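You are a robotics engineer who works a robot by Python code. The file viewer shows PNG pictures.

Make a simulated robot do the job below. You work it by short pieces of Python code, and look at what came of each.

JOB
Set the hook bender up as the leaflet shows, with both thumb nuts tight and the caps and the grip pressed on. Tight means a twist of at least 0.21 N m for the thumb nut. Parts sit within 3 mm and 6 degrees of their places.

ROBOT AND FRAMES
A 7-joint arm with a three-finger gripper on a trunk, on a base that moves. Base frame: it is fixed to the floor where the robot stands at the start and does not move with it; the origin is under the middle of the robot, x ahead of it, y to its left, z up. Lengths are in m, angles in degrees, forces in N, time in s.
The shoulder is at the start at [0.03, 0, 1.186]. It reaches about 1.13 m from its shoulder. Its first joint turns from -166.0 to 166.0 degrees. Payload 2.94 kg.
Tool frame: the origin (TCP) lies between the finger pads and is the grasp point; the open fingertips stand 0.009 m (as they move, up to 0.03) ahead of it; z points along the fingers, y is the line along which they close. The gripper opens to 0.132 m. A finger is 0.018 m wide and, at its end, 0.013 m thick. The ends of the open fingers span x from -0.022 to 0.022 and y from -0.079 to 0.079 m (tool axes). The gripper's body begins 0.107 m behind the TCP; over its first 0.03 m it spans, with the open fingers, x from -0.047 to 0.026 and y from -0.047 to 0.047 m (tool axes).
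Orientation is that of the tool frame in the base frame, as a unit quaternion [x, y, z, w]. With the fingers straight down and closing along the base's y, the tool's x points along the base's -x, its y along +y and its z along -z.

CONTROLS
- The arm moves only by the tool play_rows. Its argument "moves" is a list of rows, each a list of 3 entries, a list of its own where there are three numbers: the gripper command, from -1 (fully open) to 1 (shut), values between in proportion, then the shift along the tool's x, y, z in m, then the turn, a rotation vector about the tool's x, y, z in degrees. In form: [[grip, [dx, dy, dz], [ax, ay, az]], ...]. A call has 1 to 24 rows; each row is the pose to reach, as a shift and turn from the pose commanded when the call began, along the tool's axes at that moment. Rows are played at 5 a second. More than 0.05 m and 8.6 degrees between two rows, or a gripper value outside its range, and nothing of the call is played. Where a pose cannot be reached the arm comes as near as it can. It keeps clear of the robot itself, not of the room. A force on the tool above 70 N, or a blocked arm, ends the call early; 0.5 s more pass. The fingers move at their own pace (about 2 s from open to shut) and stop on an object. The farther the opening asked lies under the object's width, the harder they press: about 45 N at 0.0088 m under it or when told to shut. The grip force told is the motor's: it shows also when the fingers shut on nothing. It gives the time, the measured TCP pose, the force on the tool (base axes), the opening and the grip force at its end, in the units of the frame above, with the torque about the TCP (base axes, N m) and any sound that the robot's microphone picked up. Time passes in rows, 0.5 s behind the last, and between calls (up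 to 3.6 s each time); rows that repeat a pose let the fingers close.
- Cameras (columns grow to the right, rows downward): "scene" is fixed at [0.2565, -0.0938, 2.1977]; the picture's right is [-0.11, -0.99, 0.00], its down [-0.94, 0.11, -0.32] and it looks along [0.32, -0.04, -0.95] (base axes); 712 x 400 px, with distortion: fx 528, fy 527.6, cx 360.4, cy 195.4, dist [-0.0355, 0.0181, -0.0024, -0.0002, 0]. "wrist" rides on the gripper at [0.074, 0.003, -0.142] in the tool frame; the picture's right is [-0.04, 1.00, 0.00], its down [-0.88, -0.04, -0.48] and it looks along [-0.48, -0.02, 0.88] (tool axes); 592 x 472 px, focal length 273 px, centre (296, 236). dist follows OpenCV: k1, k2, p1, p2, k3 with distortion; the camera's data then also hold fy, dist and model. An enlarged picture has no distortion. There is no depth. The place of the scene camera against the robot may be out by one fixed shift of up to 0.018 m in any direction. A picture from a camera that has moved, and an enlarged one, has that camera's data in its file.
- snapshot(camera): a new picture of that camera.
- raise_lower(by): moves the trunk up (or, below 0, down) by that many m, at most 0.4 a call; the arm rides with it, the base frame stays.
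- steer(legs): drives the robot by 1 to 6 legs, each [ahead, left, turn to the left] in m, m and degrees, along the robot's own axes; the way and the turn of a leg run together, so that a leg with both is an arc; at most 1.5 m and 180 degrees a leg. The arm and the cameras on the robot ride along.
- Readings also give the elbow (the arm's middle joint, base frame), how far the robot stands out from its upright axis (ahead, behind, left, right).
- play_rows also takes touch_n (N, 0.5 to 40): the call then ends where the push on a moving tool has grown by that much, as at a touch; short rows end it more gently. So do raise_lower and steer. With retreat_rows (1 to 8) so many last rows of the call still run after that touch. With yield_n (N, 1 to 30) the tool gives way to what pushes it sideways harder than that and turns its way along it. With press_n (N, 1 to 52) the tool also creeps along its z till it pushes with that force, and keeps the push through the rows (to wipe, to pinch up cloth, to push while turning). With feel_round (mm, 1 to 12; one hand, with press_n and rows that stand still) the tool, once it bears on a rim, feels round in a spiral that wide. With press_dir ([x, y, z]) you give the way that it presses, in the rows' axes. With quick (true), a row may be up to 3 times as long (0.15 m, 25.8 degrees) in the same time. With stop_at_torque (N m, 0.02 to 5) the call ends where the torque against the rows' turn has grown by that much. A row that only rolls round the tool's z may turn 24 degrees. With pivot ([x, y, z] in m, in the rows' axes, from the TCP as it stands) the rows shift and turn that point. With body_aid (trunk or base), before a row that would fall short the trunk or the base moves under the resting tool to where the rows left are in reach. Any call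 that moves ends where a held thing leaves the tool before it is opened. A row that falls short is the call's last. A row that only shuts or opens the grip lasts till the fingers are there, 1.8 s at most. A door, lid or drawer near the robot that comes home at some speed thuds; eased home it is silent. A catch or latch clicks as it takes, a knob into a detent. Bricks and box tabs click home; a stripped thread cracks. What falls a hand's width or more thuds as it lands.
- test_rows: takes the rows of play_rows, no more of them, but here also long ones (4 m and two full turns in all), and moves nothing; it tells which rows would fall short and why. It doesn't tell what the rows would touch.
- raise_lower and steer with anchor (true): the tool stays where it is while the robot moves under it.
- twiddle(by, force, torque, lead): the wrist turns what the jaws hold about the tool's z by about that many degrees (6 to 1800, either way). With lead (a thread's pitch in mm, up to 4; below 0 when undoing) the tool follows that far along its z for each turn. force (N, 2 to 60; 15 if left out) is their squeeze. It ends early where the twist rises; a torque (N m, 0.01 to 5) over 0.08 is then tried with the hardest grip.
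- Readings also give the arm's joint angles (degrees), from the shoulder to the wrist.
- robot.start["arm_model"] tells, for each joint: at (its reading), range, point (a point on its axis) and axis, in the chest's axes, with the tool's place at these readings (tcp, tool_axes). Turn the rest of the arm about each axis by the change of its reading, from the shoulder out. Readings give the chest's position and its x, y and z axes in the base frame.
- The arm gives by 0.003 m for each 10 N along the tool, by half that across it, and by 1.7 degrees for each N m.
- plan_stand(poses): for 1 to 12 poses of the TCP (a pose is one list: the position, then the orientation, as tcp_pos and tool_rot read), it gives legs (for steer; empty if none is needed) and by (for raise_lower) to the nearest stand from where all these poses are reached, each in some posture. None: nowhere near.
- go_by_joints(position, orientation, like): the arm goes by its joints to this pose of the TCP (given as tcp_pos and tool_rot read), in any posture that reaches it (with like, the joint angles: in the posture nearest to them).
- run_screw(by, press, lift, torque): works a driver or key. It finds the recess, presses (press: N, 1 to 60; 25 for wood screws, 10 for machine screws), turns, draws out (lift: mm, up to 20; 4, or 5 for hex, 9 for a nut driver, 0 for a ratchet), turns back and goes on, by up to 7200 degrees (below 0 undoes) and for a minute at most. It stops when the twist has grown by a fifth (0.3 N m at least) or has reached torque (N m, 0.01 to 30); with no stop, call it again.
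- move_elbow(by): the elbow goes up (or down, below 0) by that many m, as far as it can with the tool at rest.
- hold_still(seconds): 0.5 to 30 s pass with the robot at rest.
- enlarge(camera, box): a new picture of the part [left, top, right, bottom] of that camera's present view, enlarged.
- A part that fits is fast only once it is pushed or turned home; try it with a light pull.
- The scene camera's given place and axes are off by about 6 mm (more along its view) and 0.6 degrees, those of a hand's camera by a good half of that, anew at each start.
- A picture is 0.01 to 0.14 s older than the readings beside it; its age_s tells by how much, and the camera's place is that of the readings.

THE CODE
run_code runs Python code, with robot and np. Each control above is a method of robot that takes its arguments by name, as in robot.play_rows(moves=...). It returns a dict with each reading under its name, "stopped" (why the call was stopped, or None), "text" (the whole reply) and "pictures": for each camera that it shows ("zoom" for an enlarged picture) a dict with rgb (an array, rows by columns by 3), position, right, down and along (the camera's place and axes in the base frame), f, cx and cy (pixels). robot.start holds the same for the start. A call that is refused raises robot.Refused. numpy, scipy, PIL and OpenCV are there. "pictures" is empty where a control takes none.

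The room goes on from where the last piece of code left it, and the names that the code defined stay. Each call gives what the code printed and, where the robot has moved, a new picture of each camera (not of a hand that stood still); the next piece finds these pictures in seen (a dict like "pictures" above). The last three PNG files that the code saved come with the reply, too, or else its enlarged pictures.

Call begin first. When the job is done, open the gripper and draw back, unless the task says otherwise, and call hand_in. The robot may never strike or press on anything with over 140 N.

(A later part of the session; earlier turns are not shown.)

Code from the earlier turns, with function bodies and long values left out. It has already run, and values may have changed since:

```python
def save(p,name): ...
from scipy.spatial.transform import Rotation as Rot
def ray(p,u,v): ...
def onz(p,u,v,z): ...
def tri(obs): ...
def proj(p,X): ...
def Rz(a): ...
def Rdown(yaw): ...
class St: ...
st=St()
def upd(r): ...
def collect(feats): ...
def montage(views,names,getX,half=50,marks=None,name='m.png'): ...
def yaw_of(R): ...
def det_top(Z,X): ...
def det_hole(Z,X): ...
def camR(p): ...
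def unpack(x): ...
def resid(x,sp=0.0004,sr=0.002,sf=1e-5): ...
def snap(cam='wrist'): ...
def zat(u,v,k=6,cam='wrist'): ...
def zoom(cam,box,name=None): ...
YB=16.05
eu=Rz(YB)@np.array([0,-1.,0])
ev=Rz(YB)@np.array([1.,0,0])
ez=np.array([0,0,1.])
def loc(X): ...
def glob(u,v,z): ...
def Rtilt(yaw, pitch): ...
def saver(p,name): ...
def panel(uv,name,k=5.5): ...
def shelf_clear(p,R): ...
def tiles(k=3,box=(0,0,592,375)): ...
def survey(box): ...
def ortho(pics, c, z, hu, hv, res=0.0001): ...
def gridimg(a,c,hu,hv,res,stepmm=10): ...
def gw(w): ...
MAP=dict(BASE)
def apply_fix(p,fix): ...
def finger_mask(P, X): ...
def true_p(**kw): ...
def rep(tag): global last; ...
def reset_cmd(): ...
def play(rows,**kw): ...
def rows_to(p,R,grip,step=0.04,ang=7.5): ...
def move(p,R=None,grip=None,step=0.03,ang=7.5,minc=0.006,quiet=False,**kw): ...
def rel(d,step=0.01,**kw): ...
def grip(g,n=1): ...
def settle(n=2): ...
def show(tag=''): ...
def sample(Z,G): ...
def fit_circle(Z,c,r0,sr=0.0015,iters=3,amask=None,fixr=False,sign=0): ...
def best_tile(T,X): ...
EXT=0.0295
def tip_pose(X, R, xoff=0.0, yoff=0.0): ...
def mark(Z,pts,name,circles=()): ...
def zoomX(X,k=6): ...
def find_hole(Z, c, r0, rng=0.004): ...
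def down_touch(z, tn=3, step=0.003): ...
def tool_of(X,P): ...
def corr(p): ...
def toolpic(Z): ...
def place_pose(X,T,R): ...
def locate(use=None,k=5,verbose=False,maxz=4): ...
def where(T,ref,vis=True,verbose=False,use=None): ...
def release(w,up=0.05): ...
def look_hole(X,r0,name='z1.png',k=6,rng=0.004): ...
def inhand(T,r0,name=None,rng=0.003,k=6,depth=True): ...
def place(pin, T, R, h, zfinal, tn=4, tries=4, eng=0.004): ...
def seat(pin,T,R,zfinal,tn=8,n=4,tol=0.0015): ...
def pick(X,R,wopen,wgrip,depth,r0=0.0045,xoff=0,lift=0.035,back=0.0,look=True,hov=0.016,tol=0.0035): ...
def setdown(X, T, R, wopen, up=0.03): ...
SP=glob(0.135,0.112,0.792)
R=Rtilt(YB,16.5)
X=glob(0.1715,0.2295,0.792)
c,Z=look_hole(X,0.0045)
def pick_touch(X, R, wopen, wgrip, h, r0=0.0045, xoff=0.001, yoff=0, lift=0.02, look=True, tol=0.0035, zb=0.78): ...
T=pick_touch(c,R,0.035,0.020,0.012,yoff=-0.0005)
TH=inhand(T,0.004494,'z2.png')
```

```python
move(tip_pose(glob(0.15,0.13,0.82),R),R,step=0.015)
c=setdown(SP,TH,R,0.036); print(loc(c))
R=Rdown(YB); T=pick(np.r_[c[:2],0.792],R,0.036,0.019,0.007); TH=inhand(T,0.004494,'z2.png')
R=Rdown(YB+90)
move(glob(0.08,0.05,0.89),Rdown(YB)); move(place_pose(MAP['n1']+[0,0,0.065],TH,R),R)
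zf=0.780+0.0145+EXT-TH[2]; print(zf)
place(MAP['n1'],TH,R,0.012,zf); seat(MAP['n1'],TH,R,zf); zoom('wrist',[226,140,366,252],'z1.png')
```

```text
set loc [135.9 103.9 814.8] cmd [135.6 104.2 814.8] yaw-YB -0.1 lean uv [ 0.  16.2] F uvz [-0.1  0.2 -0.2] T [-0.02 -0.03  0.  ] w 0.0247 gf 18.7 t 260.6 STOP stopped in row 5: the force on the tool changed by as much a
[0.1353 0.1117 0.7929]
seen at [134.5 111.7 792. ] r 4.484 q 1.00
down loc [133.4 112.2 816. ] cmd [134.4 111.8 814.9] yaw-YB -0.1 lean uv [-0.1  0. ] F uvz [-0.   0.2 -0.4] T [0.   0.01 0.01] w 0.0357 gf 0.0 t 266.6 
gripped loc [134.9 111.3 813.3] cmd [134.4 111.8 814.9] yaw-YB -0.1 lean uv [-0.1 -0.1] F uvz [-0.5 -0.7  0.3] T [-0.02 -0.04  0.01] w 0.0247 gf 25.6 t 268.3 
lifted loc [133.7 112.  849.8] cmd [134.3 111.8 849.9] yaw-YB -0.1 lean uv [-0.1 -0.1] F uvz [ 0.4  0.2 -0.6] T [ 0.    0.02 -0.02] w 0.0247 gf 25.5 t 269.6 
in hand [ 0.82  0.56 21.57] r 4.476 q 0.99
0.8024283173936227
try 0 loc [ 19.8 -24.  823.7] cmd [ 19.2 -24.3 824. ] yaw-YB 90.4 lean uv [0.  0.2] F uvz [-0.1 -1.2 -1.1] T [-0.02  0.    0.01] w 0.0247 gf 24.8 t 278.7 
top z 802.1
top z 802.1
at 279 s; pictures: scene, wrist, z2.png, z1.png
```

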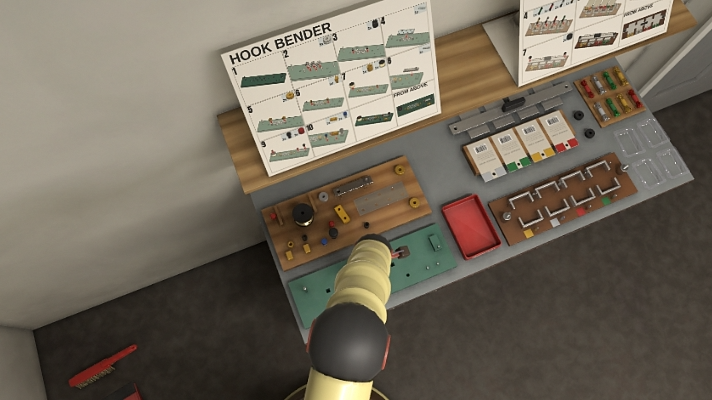

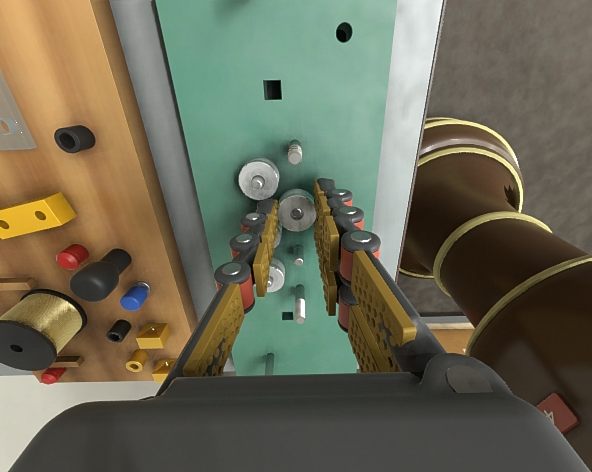

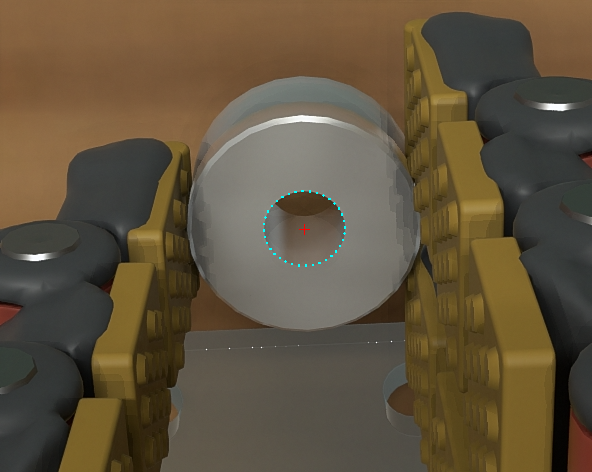

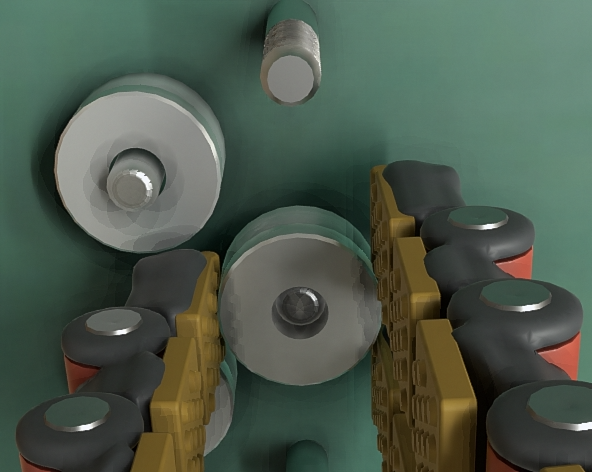

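```python
release(0.031,0.06); zoom('wrist',[226,110,366,222],'z0.png')
R=Rtilt(YB,17.5); move(glob(0.04,0.03,0.90),Rdown(YB+20)); move(tip_pose(glob(-0.01,0.12,0.85),R),R,grip=gw(0.032)); 
move(tip_pose(glob(-0.01,0.205,0.83),R),R,step=0.015); show(); print(shelf_clear(st.p,st.R))
X=glob(-0.010,0.2345,0.792); c,Z=look_hole(X,0.0045)
print(shelf_clear(tip_pose(X,R),R))
Z=zoomX(X,2.5); gridimg(ortho(Z,(-0.01,0.22),0.790,0.06,0.045,0.00012),(-0.01,0.22),0.06,0.045,0.00012).save('z2.png')
```

```text
loc [-10.3 198.  858.7] cmd [-10.  196.4 858.2] yaw-YB 0.1 lean uv [ 0.1 17.2] F uvz [ 0.1  0.4 -0.3] T [-0.02 -0.01  0.  ] w 0.0313 gf 0.1 t 287.0 
0.022707017083190856
seen at [-10.7 236.8 792. ] r 4.525 q 0.96
0.015741866721065922
at 287 s; pictures: scene, wrist, z0.png, z1.png, z2.png
```

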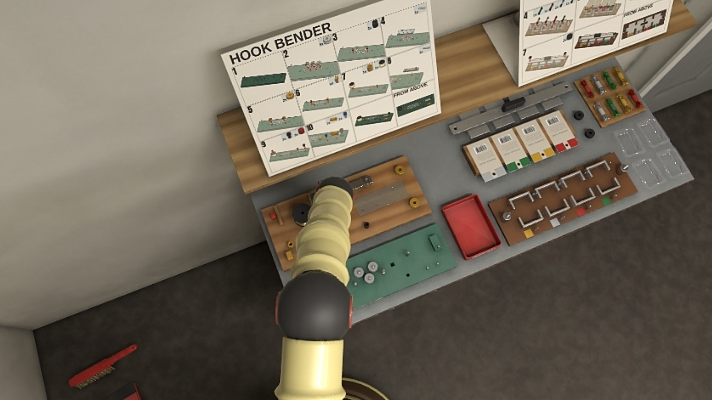

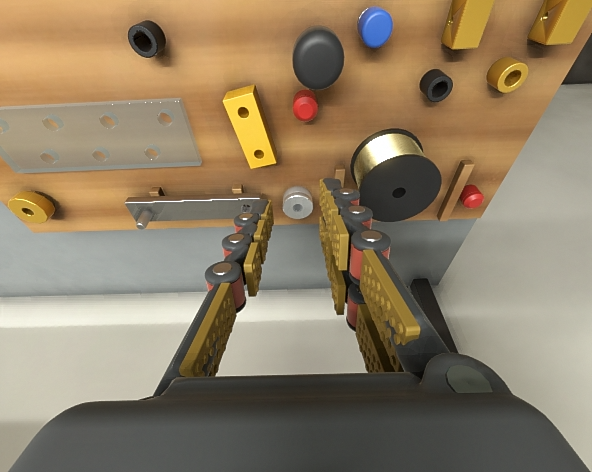

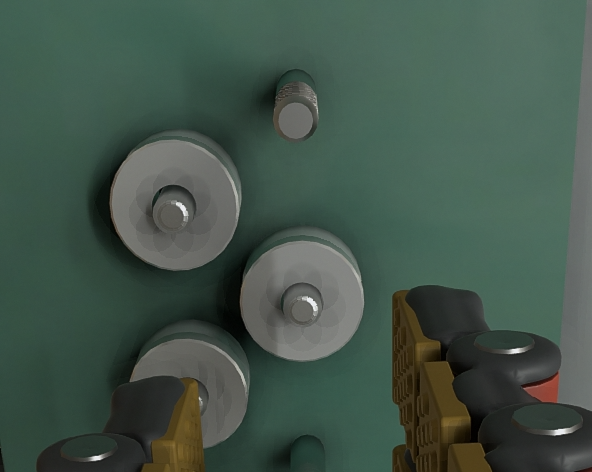

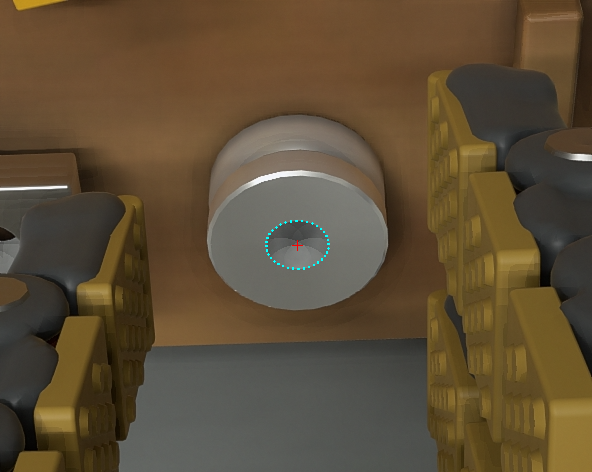

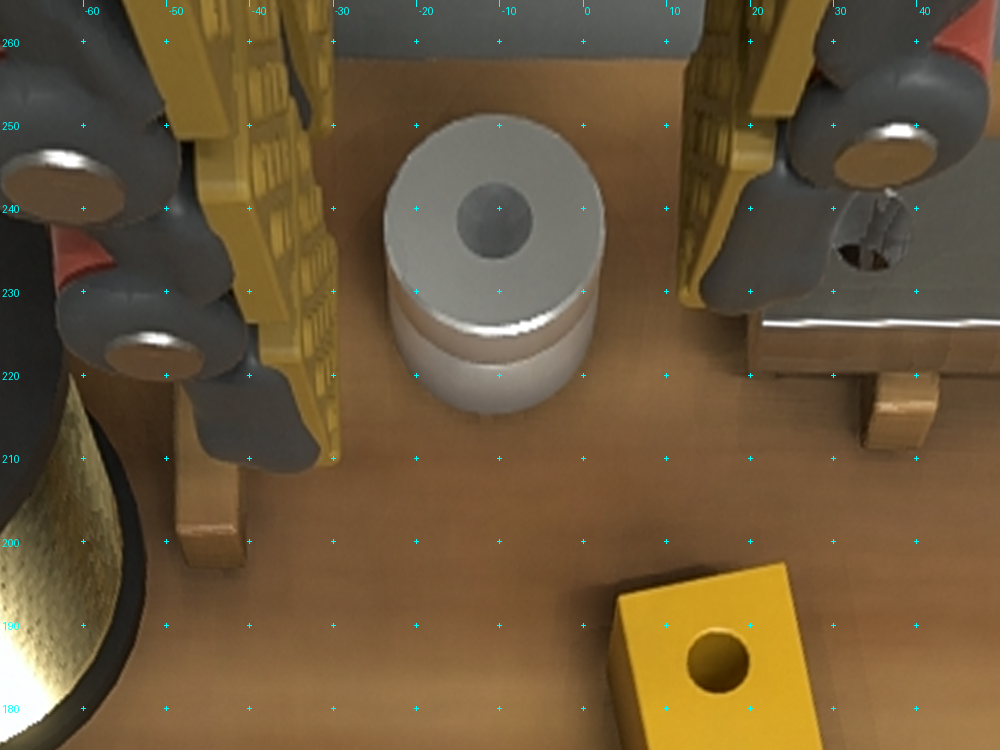

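```python
X=glob(-0.0106,0.2358,0.792)
T=pick_touch(X,R,0.032,0.020,0.012,lift=0.025); TH=inhand(T,0.004494,'z2.png')
```

```text
seen at [-10.7 236.8 792. ] r 4.515 q 0.98
down loc [-11.2 230.1 815.8] cmd [-10.7 229.6 815.8] yaw-YB 0.0 lean uv [ 0.2 17.4] F uvz [-0.1 -0.6  0.1] T [ 0.    0.02 -0.04] w 0.0323 gf 0.3 t 291.6 STOP stopped in row 11: the force on the tool changed by as much 
above expected by 0.7
gripped loc [-10.7 228.9 815. ] cmd [-10.7 229.6 815.8] yaw-YB 0.0 lean uv [ 0.1 17.2] F uvz [-0.8  0.  -0.5] T [-0.06  0.01  0.  ] w 0.0248 gf 20.4 t 293.1 
Traceback (most recent call last):
  File "code46", line 3, in <module>
    T=pick_touch(X,R,0.032,0.020,0.012,lift=0.025); TH=inhand(T,0.004494,'z2.png')
  File "code43", line 15, in pick_touch
    rel(ez*lift,step=0.005); show('lifted')
    ~~~^^^^^^^^^^^^^^^^^^^^
  File "code28", line 42, in rel
    def rel(d,step=0.01,**kw): return move(st.c+np.asarray(d,float),None,step=step,**kw)
                                      ~~~~^^^^^^^^^^^^^^^^^^^^^^^^^^^^^^^^^^^^^^^^^^^^^^
  File "code28", line 35, in move
    if c<minc: raise RuntimeError('shelf clearance %.4f'%c)
               ^^^^^^^^^^^^^^^^^^^^^^^^^^^^^^^^^^^^^^^^^^^^
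RuntimeError: shelf clearance 0.0057
at 293 s; pictures: scene, wrist, z1.png
```

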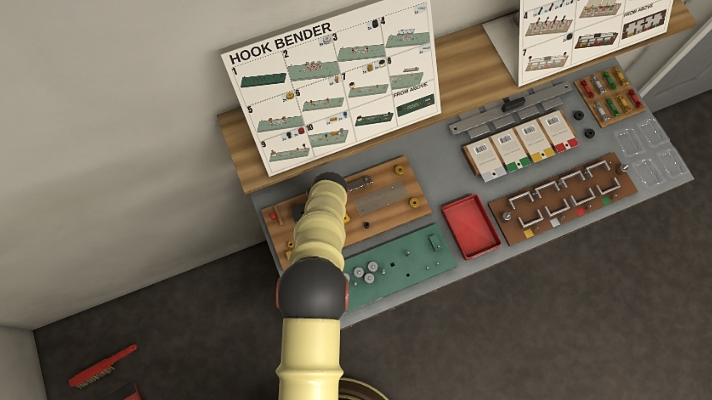

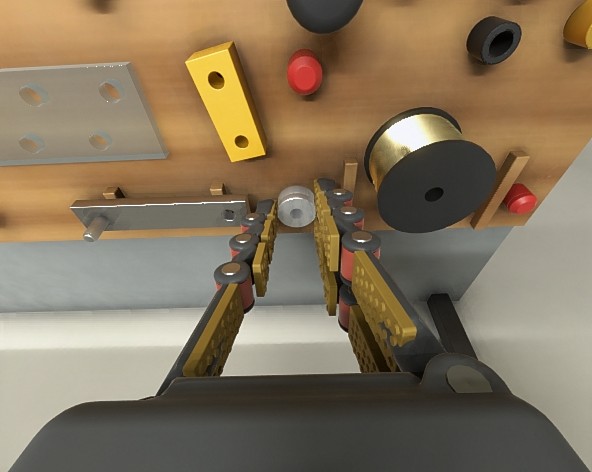

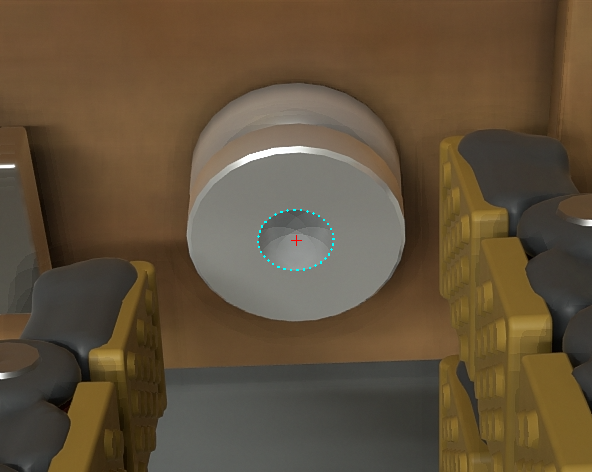

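```python
P=snap(); T=tool_of(glob(-0.0107,0.2365,0.792),P)
rel(ez*0.02-ev*0.006,step=0.005); TH=inhand(T,0.004494,'z2.png')
move(tip_pose(glob(-0.008,0.20,0.835),R),R,step=0.01); move(tip_pose(glob(0.06,0.165,0.85),R),R,step=0.02); move(tip_pose(glob(0.135,0.12,0.83),R),R,step=0.02)
c=setdown(SP,TH,R,0.036); print(loc(c))
R=Rdown(YB); T=pick(np.r_[c[:2],0.792],R,0.036,0.019,0.007); TH=inhand(T,0.004494,'z2.png')
R=Rdown(YB+90)
move(glob(0.06,0.05,0.89),Rdown(YB)); move(place_pose(MAP['n2']+[0,0,0.065],TH,R),R)
zf=0.780+0.0145+EXT-TH[2]; print(zf)
place(MAP['n2'],TH,R,0.012,zf); seat(MAP['n2'],TH,R,zf); zoom('wrist',[226,140,366,252],'z1.png')
```

```text
in hand [ 0.27  0.35 23.83] r 4.526 q 0.98
set loc [135.4 106.3 815.6] cmd [135.4 105.1 815.6] yaw-YB 0.1 lean uv [-0.  17.2] F uvz [-0.7 -0.1  0.5] T [ 0.02 -0.02  0.01] w 0.0248 gf 20.1 t 302.6 STOP stopped in row 6: the force on the tool changed by as much a
[0.135  0.1132 0.7928]
seen at [135.3 111.8 792. ] r 4.485 q 1.00
down loc [133.8 111.4 814.6] cmd [135.1 111.8 814.5] yaw-YB 0.2 lean uv [-0.4 -0.1] F uvz [-0.2  0.6 -0.2] T [0.03 0.01 0.01] w 0.0364 gf 0.0 t 308.7 
gripped loc [134.2 111.2 814.6] cmd [135.1 111.8 814.5] yaw-YB 0.2 lean uv [-0.4 -0.2] F uvz [-0.4  0.1 -0.3] T [-0.01  0.02  0.01] w 0.0249 gf 25.6 t 310.7 
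lifted loc [134.8 112.5 848.8] cmd [135.1 111.9 849.4] yaw-YB 0.2 lean uv [-0.4 -0.3] F uvz [ 0.4  0.1 -0.9] T [-0.03 -0.01  0.  ] w 0.0249 gf 25.9 t 312.0 
in hand [-0.89  0.6  21.81] r 4.519 q 0.97
0.8021862134481786
try 0 loc [-18.7 -24.5 823.4] cmd [-19.1 -24.4 823.9] yaw-YB 89.9 lean uv [-0.1 -0.2] F uvz [-1.1 -1.  -0.9] T [0.07 0.02 0.02] w 0.0249 gf 25.4 t 321.6 
top z 801.6
top z 801.6
at 322 s; pictures: scene, wrist, z2.png, z1.png
```

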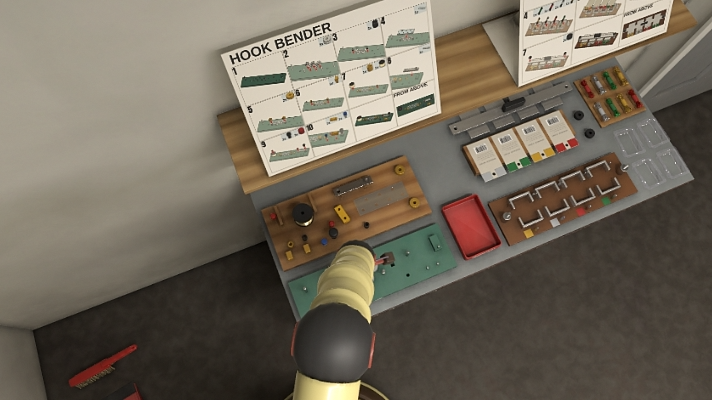

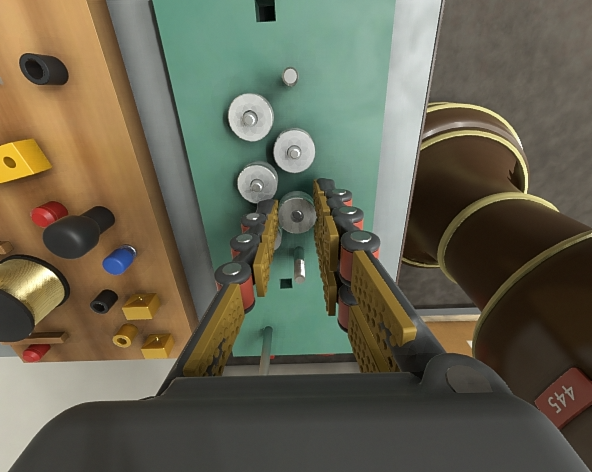

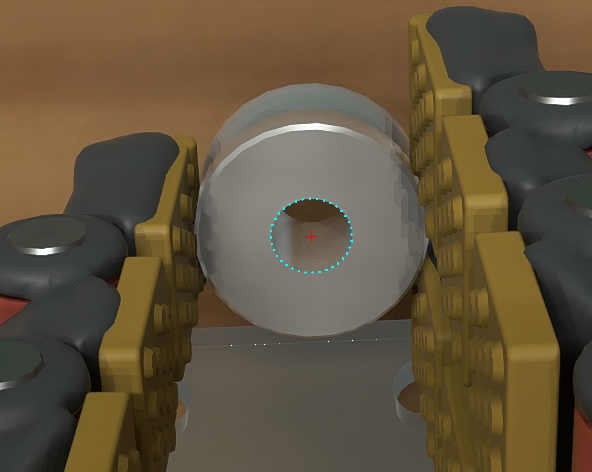

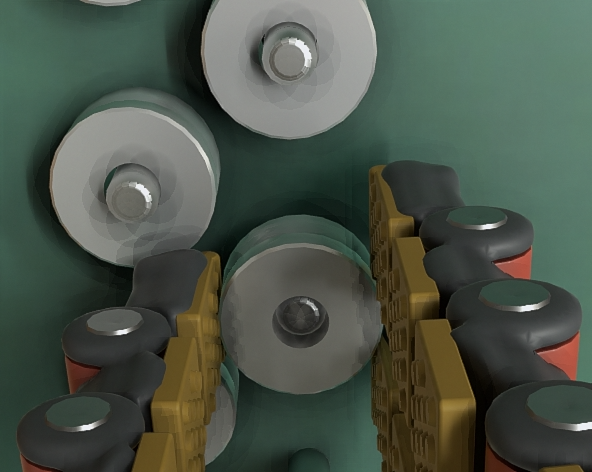

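```python
release(0.031,0.06); zoom('wrist',[226,110,366,222],'z0.png')
R=Rdown(YB); move(glob(0.04,0.05,0.89),Rdown(YB+20)); move(glob(0.069,0.11,0.87),R,grip=gw(0.025))
T=pick(glob(0.0695,0.1145,0.793),R,0.025,0.008,0.008,r0=0.00455); print(T); TH=inhand(T,0.00455,'z2.png',depth=False)
```

```text
seen at [ 70.5 115.5 793. ] r 4.581 q 0.87
down loc [ 71.7 116.3 815.8] cmd [ 70.6 115.6 814.6] yaw-YB 0.2 lean uv [ 0.1 -0. ] F uvz [-0.5 -0.1  0.4] T [0.01 0.   0.05] w 0.0247 gf 0.1 t 331.0 
gripped loc [ 71.2 117.1 813.7] cmd [ 70.6 115.6 814.6] yaw-YB 0.2 lean uv [ 0.1 -0. ] F uvz [0.5 0.2 0.2] T [ 0.02  0.01 -0.05] w 0.0138 gf 23.3 t 332.6 
lifted loc [ 69.5 116.7 849.2] cmd [ 70.5 115.7 849.6] yaw-YB 0.2 lean uv [ 0.1 -0. ] F uvz [-0.8  0.9 -0.1] T [0.01 0.02 0.  ] w 0.0138 gf 23.1 t 333.9 
[0.0013 0.0006 0.0204]
in hand [ 2.93  0.14 20.44] r 4.584 q 0.83
at 334 s; pictures: scene, wrist, z0.png, z1.png, z2.png
```

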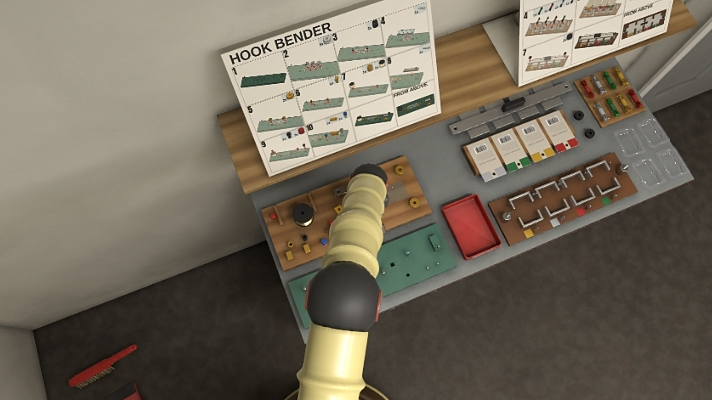

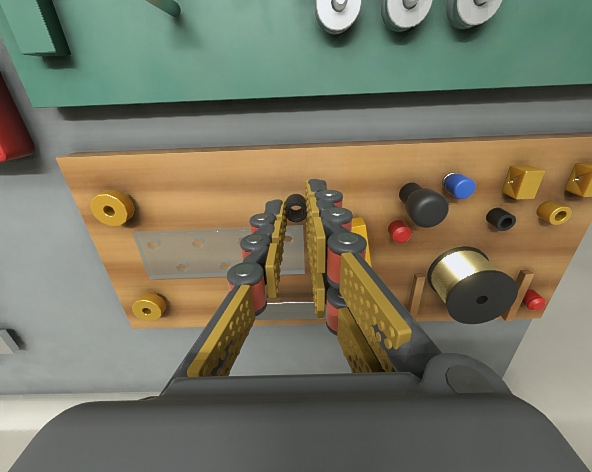

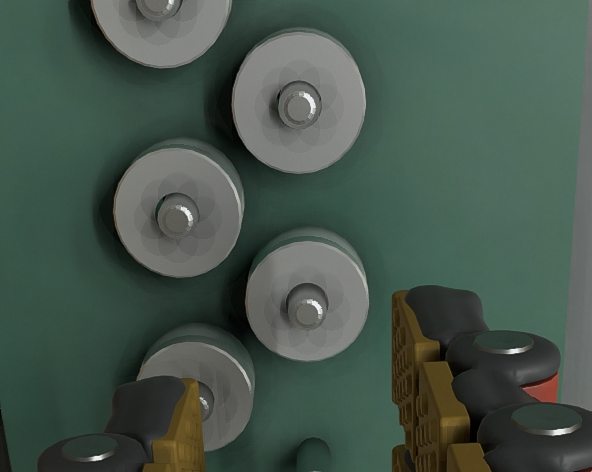

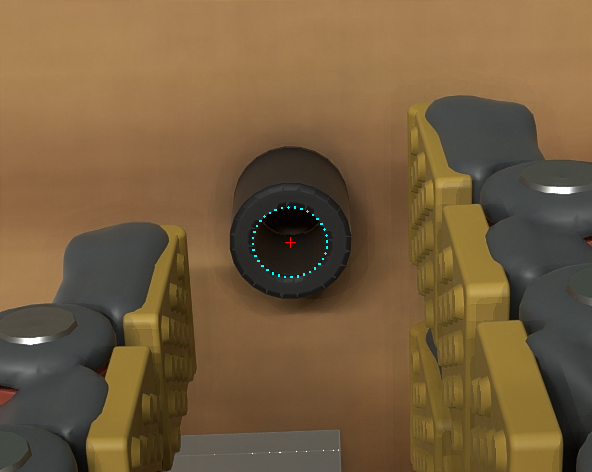

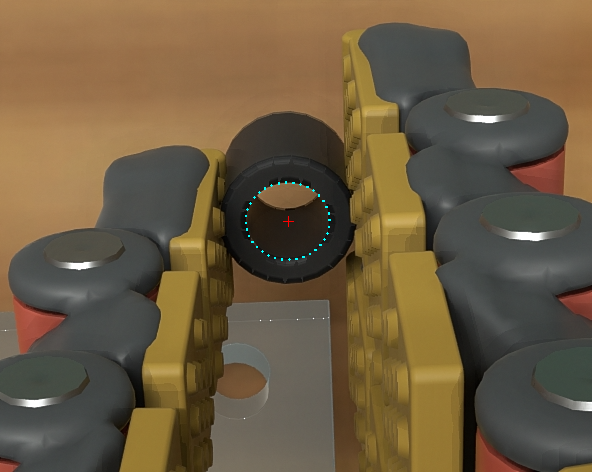

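```python
R=Rdown(YB+90-12)
move(glob(0.06,0.05,0.89),Rdown(YB+10)); move(place_pose(MAP['sR']+[0,0,0.05],TH,R),R)
TH=inhand(TH,0.00455,'z2.png',depth=False)
place(MAP['sR'],TH,R,0.013,0.7935); seat(MAP['sR'],TH,R,0.7935); zoom('wrist',[226,140,366,252],'z1.png')
```

```text
in hand [ 2.92  0.14 20.44] r 4.593 q 0.82
try 0 loc [ 58.2 -24.  832. ] cmd [ 57.1 -24.3 832. ] yaw-YB 77.8 lean uv [ 0.2 -0.1] F uvz [-2.2  0.1 -0.8] T [0.06 0.02 0.02] w 0.0138 gf 23.5 t 342.9 STOP stopped in row 14: the force on the tool changed by as much 
top z 811.6
seat loc [ 58.  -23.9 831.6] cmd [ 57.1 -24.3 831.6] yaw-YB 77.8 lean uv [ 0.2 -0.1] F uvz [-0.7 -0.5  3.1] T [ 0.02  0.02 -0.02] w 0.0138 gf 23.5 t 344.1 STOP stopped in row 4: the force on the tool changed by as much a
seat loc [ 57.1 -23.3 813.8] cmd [ 57.1 -24.2 813.8] yaw-YB 78.3 lean uv [0.3 0. ] F uvz [0.  0.8 0.7] T [ 0.02  0.01 -0.03] w 0.0138 gf 23.1 t 346.3 
top z 793.4
at 346 s; pictures: scene, wrist, z2.png, z1.png
```

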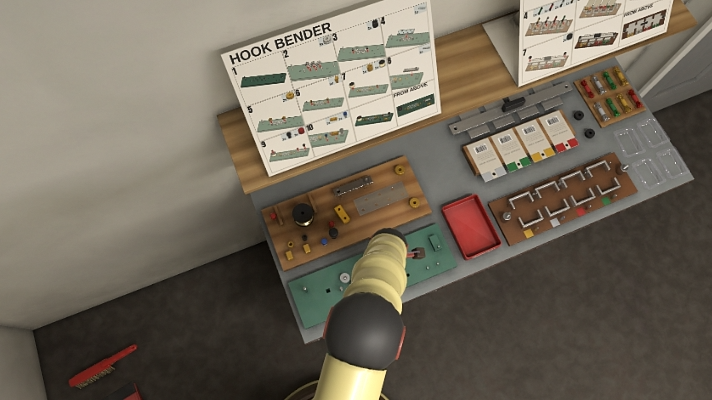

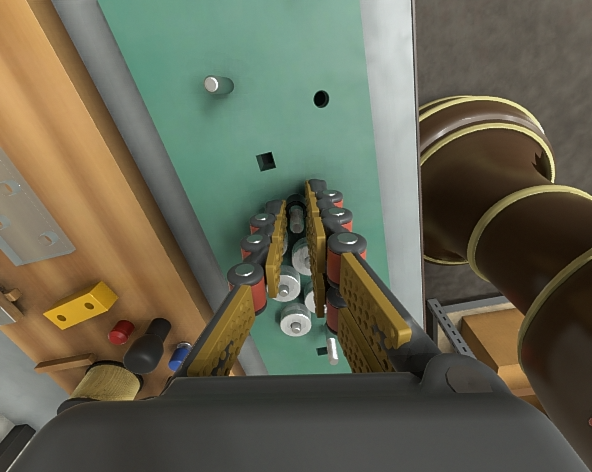

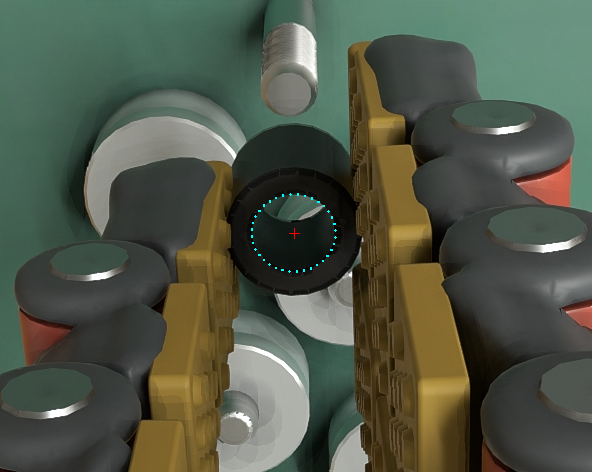

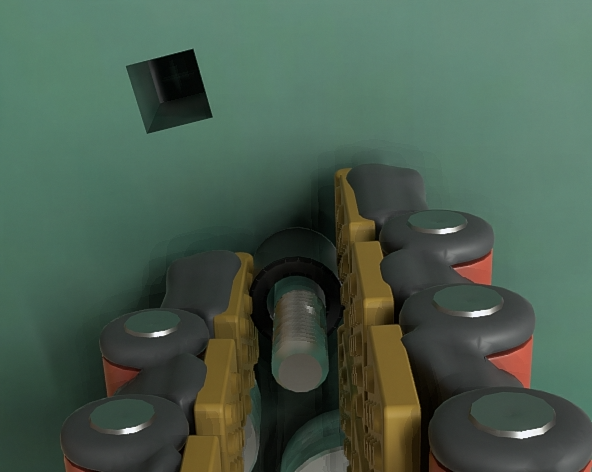

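```python
release(0.021,0.07)
R=Rdown(YB-15); move(glob(0.0,0.03,0.89),Rdown(YB+20)); move(tip_pose(glob(-0.1005,0.11,0.835),R),R,grip=gw(0.024))
T=pick(glob(-0.1005,0.1452,0.793),R,0.024,0.008,0.008,r0=0.00457,lift=0.03); print(T); TH=inhand(T,0.00455,'z2.png',depth=False)
```

```text
seen at [-99.4 145.5 793. ] r 4.610 q 0.80
down loc [-100.1  145.1  814.6] cmd [-99.5 145.4 814.5] yaw-YB -14.9 lean uv [0.1 0.1] F uvz [ 0.2 -0.3  0.4] T [-0.03  0.    0.01] w 0.0239 gf 0.1 t 356.7 
gripped loc [-99.4 146.6 815.9] cmd [-99.5 145.4 814.5] yaw-YB -14.9 lean uv [ 0.1 -0. ] F uvz [-0.5 -0.7  1.3] T [ 0.   -0.02 -0.01] w 0.0128 gf 17.8 t 359.2 
lifted loc [-101.1  144.8  845.1] cmd [-99.7 145.3 844.6] yaw-YB -14.9 lean uv [ 0.1 -0. ] F uvz [ 0.7 -0.4  0.2] T [-0.03 -0.02  0.04] w 0.0128 gf 17.3 t 360.4 
[ 0.0004 -0.0003  0.0227]
in hand [-0.27  0.68 22.74] r 4.584 q 0.80
at 360 s; pictures: scene, wrist, z1.png, z2.png
```

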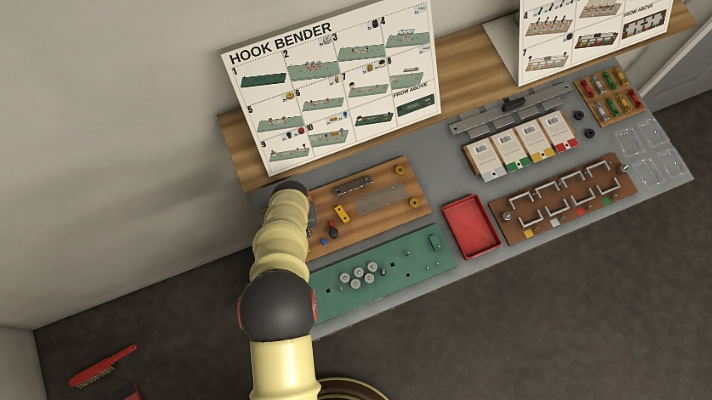

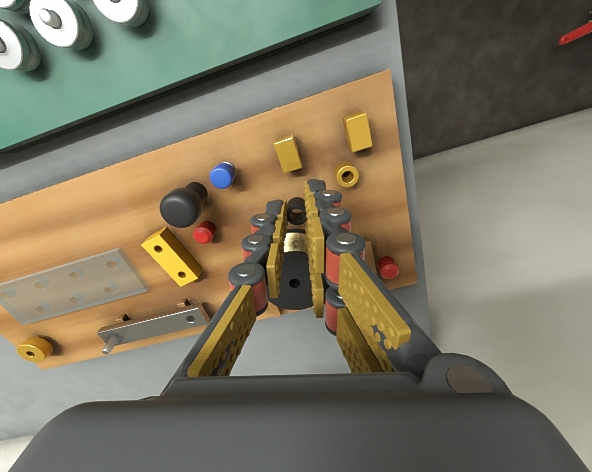

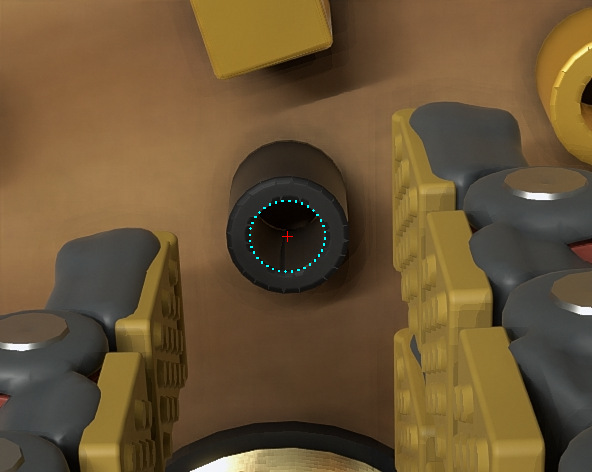

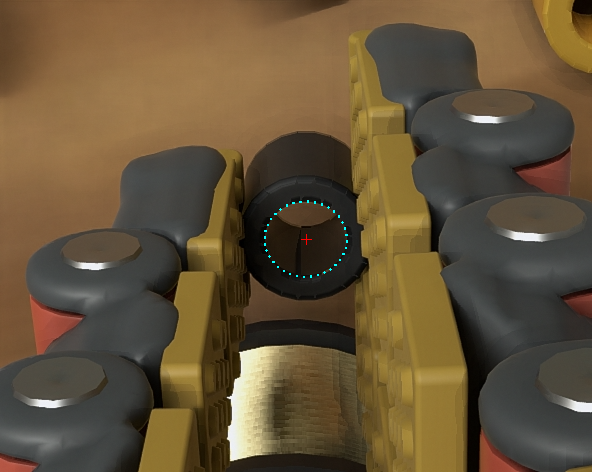

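```python
move(glob(-0.09,0.09,0.875),Rdown(YB-15))
R=Rdown(YB+90+12)
move(glob(-0.06,0.02,0.89),Rdown(YB+20)); move(place_pose(MAP['sL']+[0,0,0.05],TH,R),R)
TH=inhand(TH,0.00455,'z2.png',depth=False)
place(MAP['sL'],TH,R,0.013,0.7935); top=seat(MAP['sL'],TH,R,0.7935); zoom('wrist',[226,140,366,252],'z1.png')
if top<0.797: release(0.021,0.07)
```

```text
in hand [-0.31  0.69 22.74] r 4.599 q 0.86
try 0 loc [-59.5 -24.6 834.6] cmd [-59.7 -24.3 834.6] yaw-YB 101.8 lean uv [0.2 0.3] F uvz [-2.1  1.4  2. ] T [ 0.04 -0.01 -0.01] w 0.0123 gf 16.7 t 371.1 STOP stopped in row 14: the force on the tool changed by as much 
top z 811.9
seat loc [-59.5 -24.5 834.5] cmd [-59.7 -24.3 834.5] yaw-YB 101.8 lean uv [0.2 0.3] F uvz [-1.7  0.8  1.2] T [ 0.06 -0.03  0.  ] w 0.0123 gf 17.4 t 372.3 STOP stopped in row 4: the force on the tool changed by as much a
seat loc [-60.  -24.8 834.2] cmd [-59.7 -24.3 834.2] yaw-YB 101.8 lean uv [0.3 0.2] F uvz [0.  0.1 0.6] T [ 0.02 -0.01  0.01] w 0.0123 gf 17.1 t 373.5 STOP stopped in row 3: the force on the tool changed by as much a
seat loc [-60.3 -23.6 816.6] cmd [-59.8 -24.2 816.5] yaw-YB 101.8 lean uv [0.3 0.2] F uvz [-0.7 -0.6  0. ] T [ 0.03  0.01 -0.01] w 0.0123 gf 17.1 t 375.7 
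top z 793.9
at 380 s; pictures: scene, wrist, z2.png, z1.png
```

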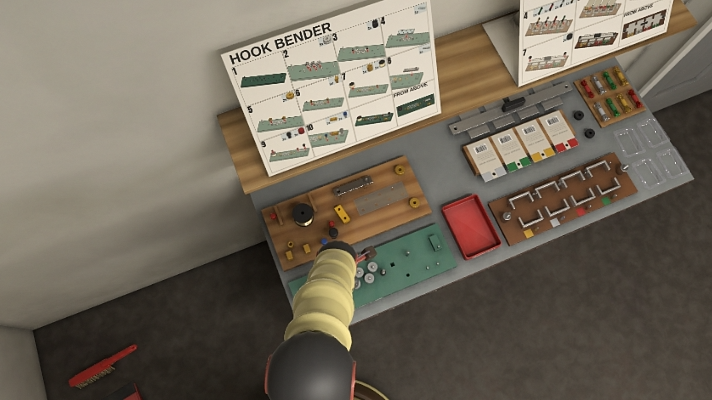

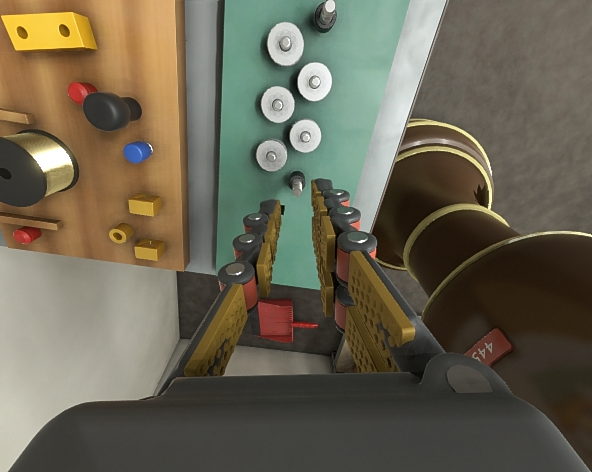

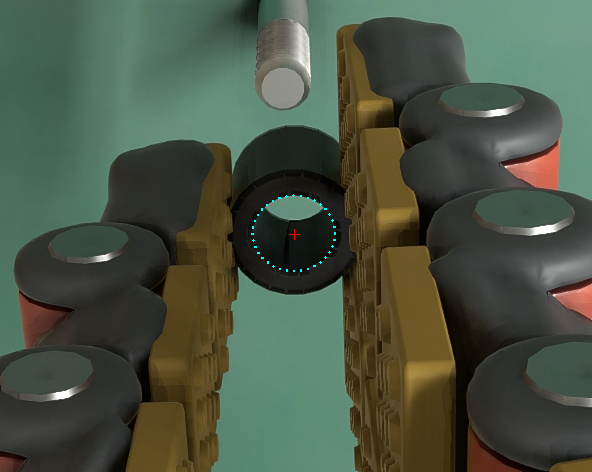

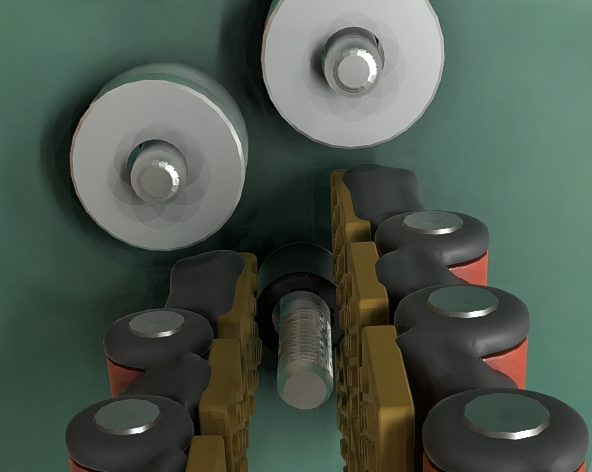

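```python
def lean(R,th): return Rot.from_rotvec(eu*np.radians(th)).as_matrix()@R
move(glob(0.05,0.03,0.90),Rdown(YB+30),grip=gw(0.10)); R=Rtilt(YB,8); move(tip_pose(glob(0.1375,0.165,0.825),R),R); settle(); show()
PL=tiles(4,(170,150,430,250)); 
def plate_holes(T,c0,ang=0,z=0.784,r0=0.0047,rng=0.003):
    H=[(-60,-12.5),(-20,-12.5),(20,-12.5),(60,-12.5),(-40,12.5),(0,12.5),(40,12.5)];out=[]
    for h in H:
        d=Rz(ang)[:2,:2]@np.array(h)/1000;X=glob(c0[0]+d[0],c0[1]+d[1],z);Z=best_tile(T,X)
        if Z is None: continue
        c,r,q=find_hole(Z,X,r0,rng);print(h,(loc(c)*1000).round(2),round(r*1000,2),round(q,2));out.append((h,c,r,q))
    return out
o=plate_holes(PL,(0.1375,0.167))
gridimg(ortho(PL,(0.1375,0.167),0.784,0.085,0.04,0.00012),(0.1375,0.167),0.085,0.04,0.00012).save('z1.png')
```

```text
loc [139.  161.9 854.8] cmd [137.8 160.9 854.3] yaw-YB -0.1 lean uv [0.  8.2] F uvz [ 0.9 -0.2 -0.7] T [-0.05  0.02  0.  ] w 0.0993 gf 0.1 t 384.9 
(-60, -12.5) [ 78.07 152.15 784.  ] 4.78 0.34
(-20, -12.5) [118.64 152.42 784.  ] 4.7 0.44
(20, -12.5) [156.82 152.59 784.  ] 4.84 0.36
(60, -12.5) [199.43 152.5  784.  ] 4.86 0.29
(-40, 12.5) [ 98.55 183.48 784.  ] 4.65 0.89
(0, 12.5) [137.39 183.28 784.  ] 4.59 0.59
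(40, 12.5) [177.44 183.46 784.  ] 4.49 0.7
at 385 s; pictures: scene, wrist, z1.png
```

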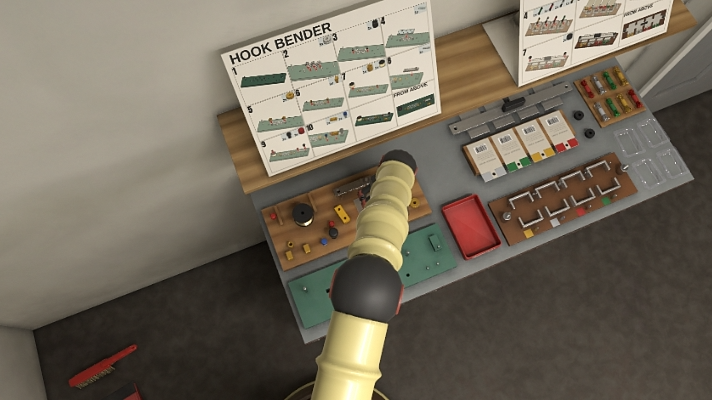

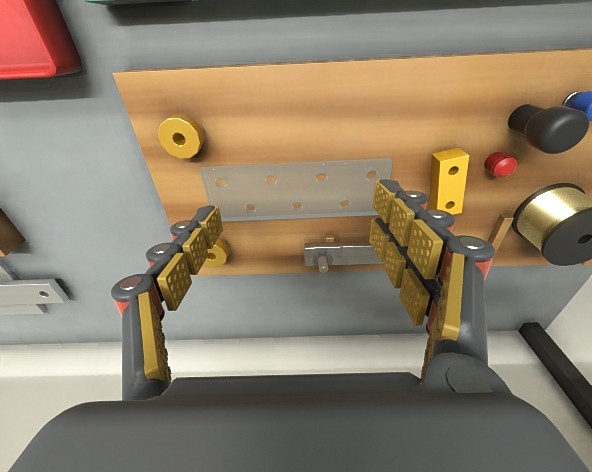

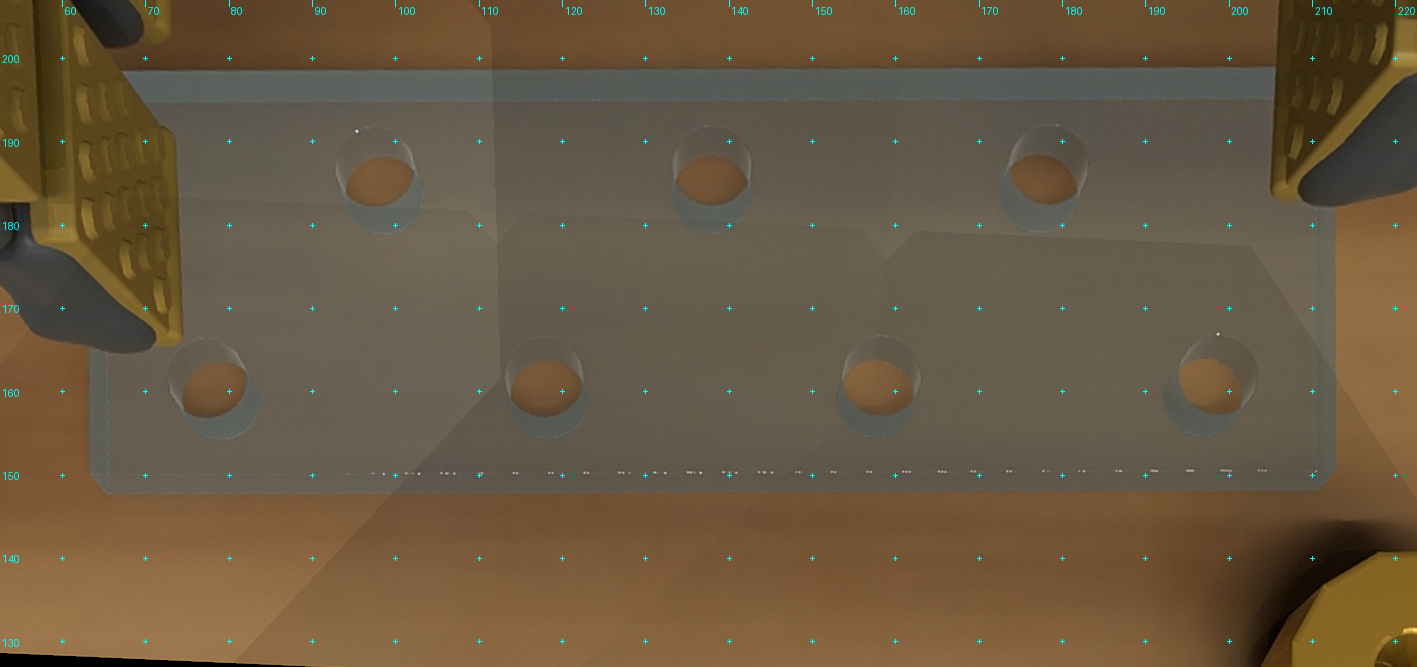

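```python
move(tip_pose(glob(0.13,0.10,0.85),Rdown(YB)),Rdown(YB),grip=gw(0.004))
R=lean(Rdown(YB+90),7)
move(tip_pose(glob(0.13,0.09,0.84),Rdown(YB+90)),Rdown(YB+90))
move(tip_pose(glob(0.138,0.12,0.82),R),R)
move(tip_pose(glob(0.138,0.1735,0.797),R,0,0.010),R,step=0.015); show(); print(shelf_clear(st.p,st.R))
r=rel([0,0,-0.015],step=0.002,touch_n=3,quiet=True); show()
print(loc(st.p+st.R@np.array([0,0.01,EXT])))
```

```text
loc [140.1 179.8 829.8] cmd [138.3 179.8 827.9] yaw-YB 89.7 lean uv [0.2 7. ] F uvz [-0.2 -0.4 -0.4] T [-0.02  0.03 -0.02] w 0.0037 gf 0.0 t 392.0 
0.013597789177231707
 loc [138.4 180.1 814.3] cmd [138.3 179.9 813.1] yaw-YB 89.7 lean uv [0.2 6.8] F uvz [-1.   0.4  0.9] T [-0.03  0.02  0.01] w 0.0037 gf 0.1 t 393.9 
[0.1384 0.1737 0.7838]
at 394 s; pictures: scene, wrist
```

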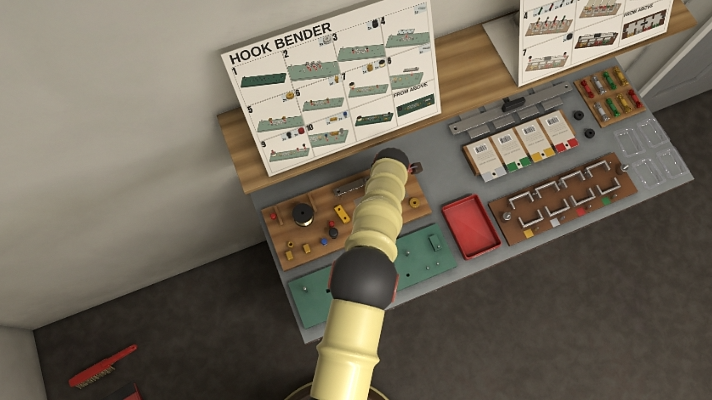

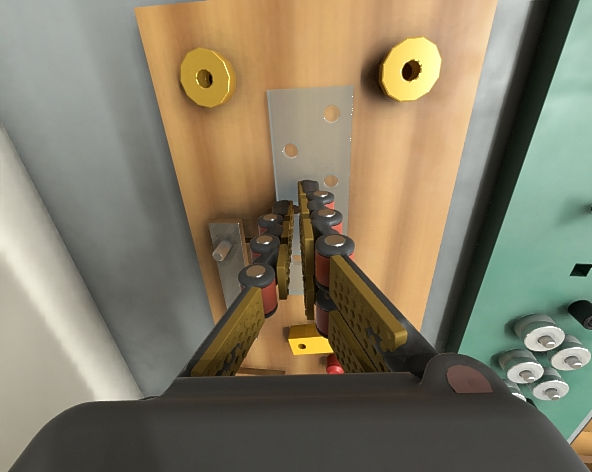

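```python
def drag(d,n,press=6):
    dt=st.Rc.T@np.asarray(d); pd=list(map(float,st.Rc.T@(-ez)))
    rows=[[st.grip,[0,0,0],[0,0,0]]]*2+[[st.grip,list(map(float,dt*(i+1)/n)),[0,0,0]] for i in range(n)]
    r=play(rows,press_n=press,press_dir=pd); show('drag'); return r
r=drag(-0.015*eu,8); print(r['text'])
```

```text
drag loc [123.7 182.  813.7] cmd [123.7 182.  813.7] yaw-YB 89.7 lean uv [0.3 7.1] F uvz [ 2.3 -1.3  5.8] T [0.   0.07 0.03] w 0.003 gf 0.1 t 396.3 
clock: 396.3
tcp_pos: [0.7372, -0.2031, 0.8137]
tool_rot: [0.796, -0.602, 0.039, -0.048]
wrist_force: [-0.6, -2.6, 5.8]
wrist_torque: [0.0, 0.07, 0.03]
gripper_width: 0.003
grasp_force: 0.1
joint angles: [17.5, 45.6, 30.7, 60.2, 6.2, 37.2, -128.1]
elbow: [0.4001, -0.116, 1.3565]
joints allow a turn about the tool's z of: [300.0, -40.0]
trunk travel left (down, up): [-0.251, 0.289]
robot x, y, heading: [-0.0001, -0.0022, -0.2]
stands out: [0.774, 0.27, 0.27, 0.303]
chest position: [0.0061, -0.0023, 1.1867]
chest axes: [[1.0, 0.0, -0.0055], [0.0, 1.0, 0.0009], [0.0055, -0.0009, 1.0]]
at 396 s; pictures: scene, wrist
```

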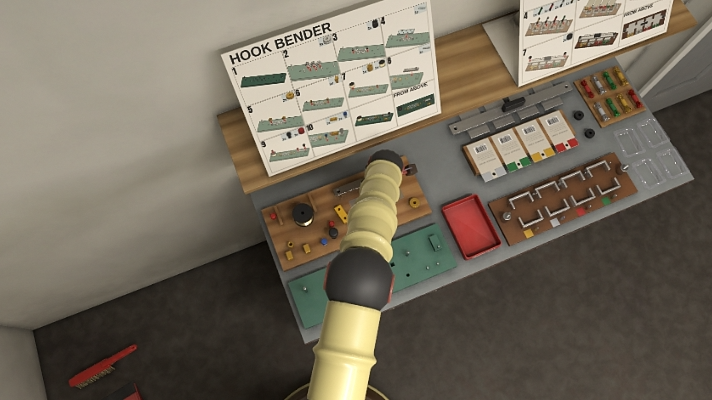

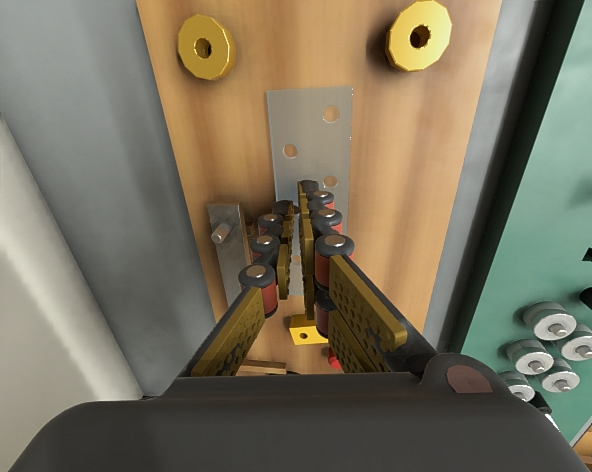

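```python
r=drag(-0.040*ev,16)
rel([0,0,0.012],step=0.004); R=Rdown(YB+90); move(tip_pose(glob(0.123,0.13,0.805),R),R,grip=gw(0.062)); settle(3); show()
PL=tiles(4,(230,90,370,310))
gridimg(ortho(PL,(0.123,0.135),0.7855,0.085,0.04,0.00012),(0.123,0.135),0.085,0.04,0.00012).save('z1.png')
```

```text
drag loc [123.6 143.2 812.6] cmd [123.6 143.2 812.6] yaw-YB 89.7 lean uv [0.2 7.2] F uvz [-0.7  2.1  5.4] T [ 0.04 -0.08  0.  ] w 0.0035 gf 0.2 t 400.3 
 loc [123.3 126.9 832.1] cmd [123.1 129.  833.7] yaw-YB 90.1 lean uv [-0.1 -0.2] F uvz [ 0.2 -0.2  0.5] T [-0.03 -0.06  0.01] w 0.0622 gf 0.1 t 403.5
at 404 s; pictures: scene, wrist, z1.png
```

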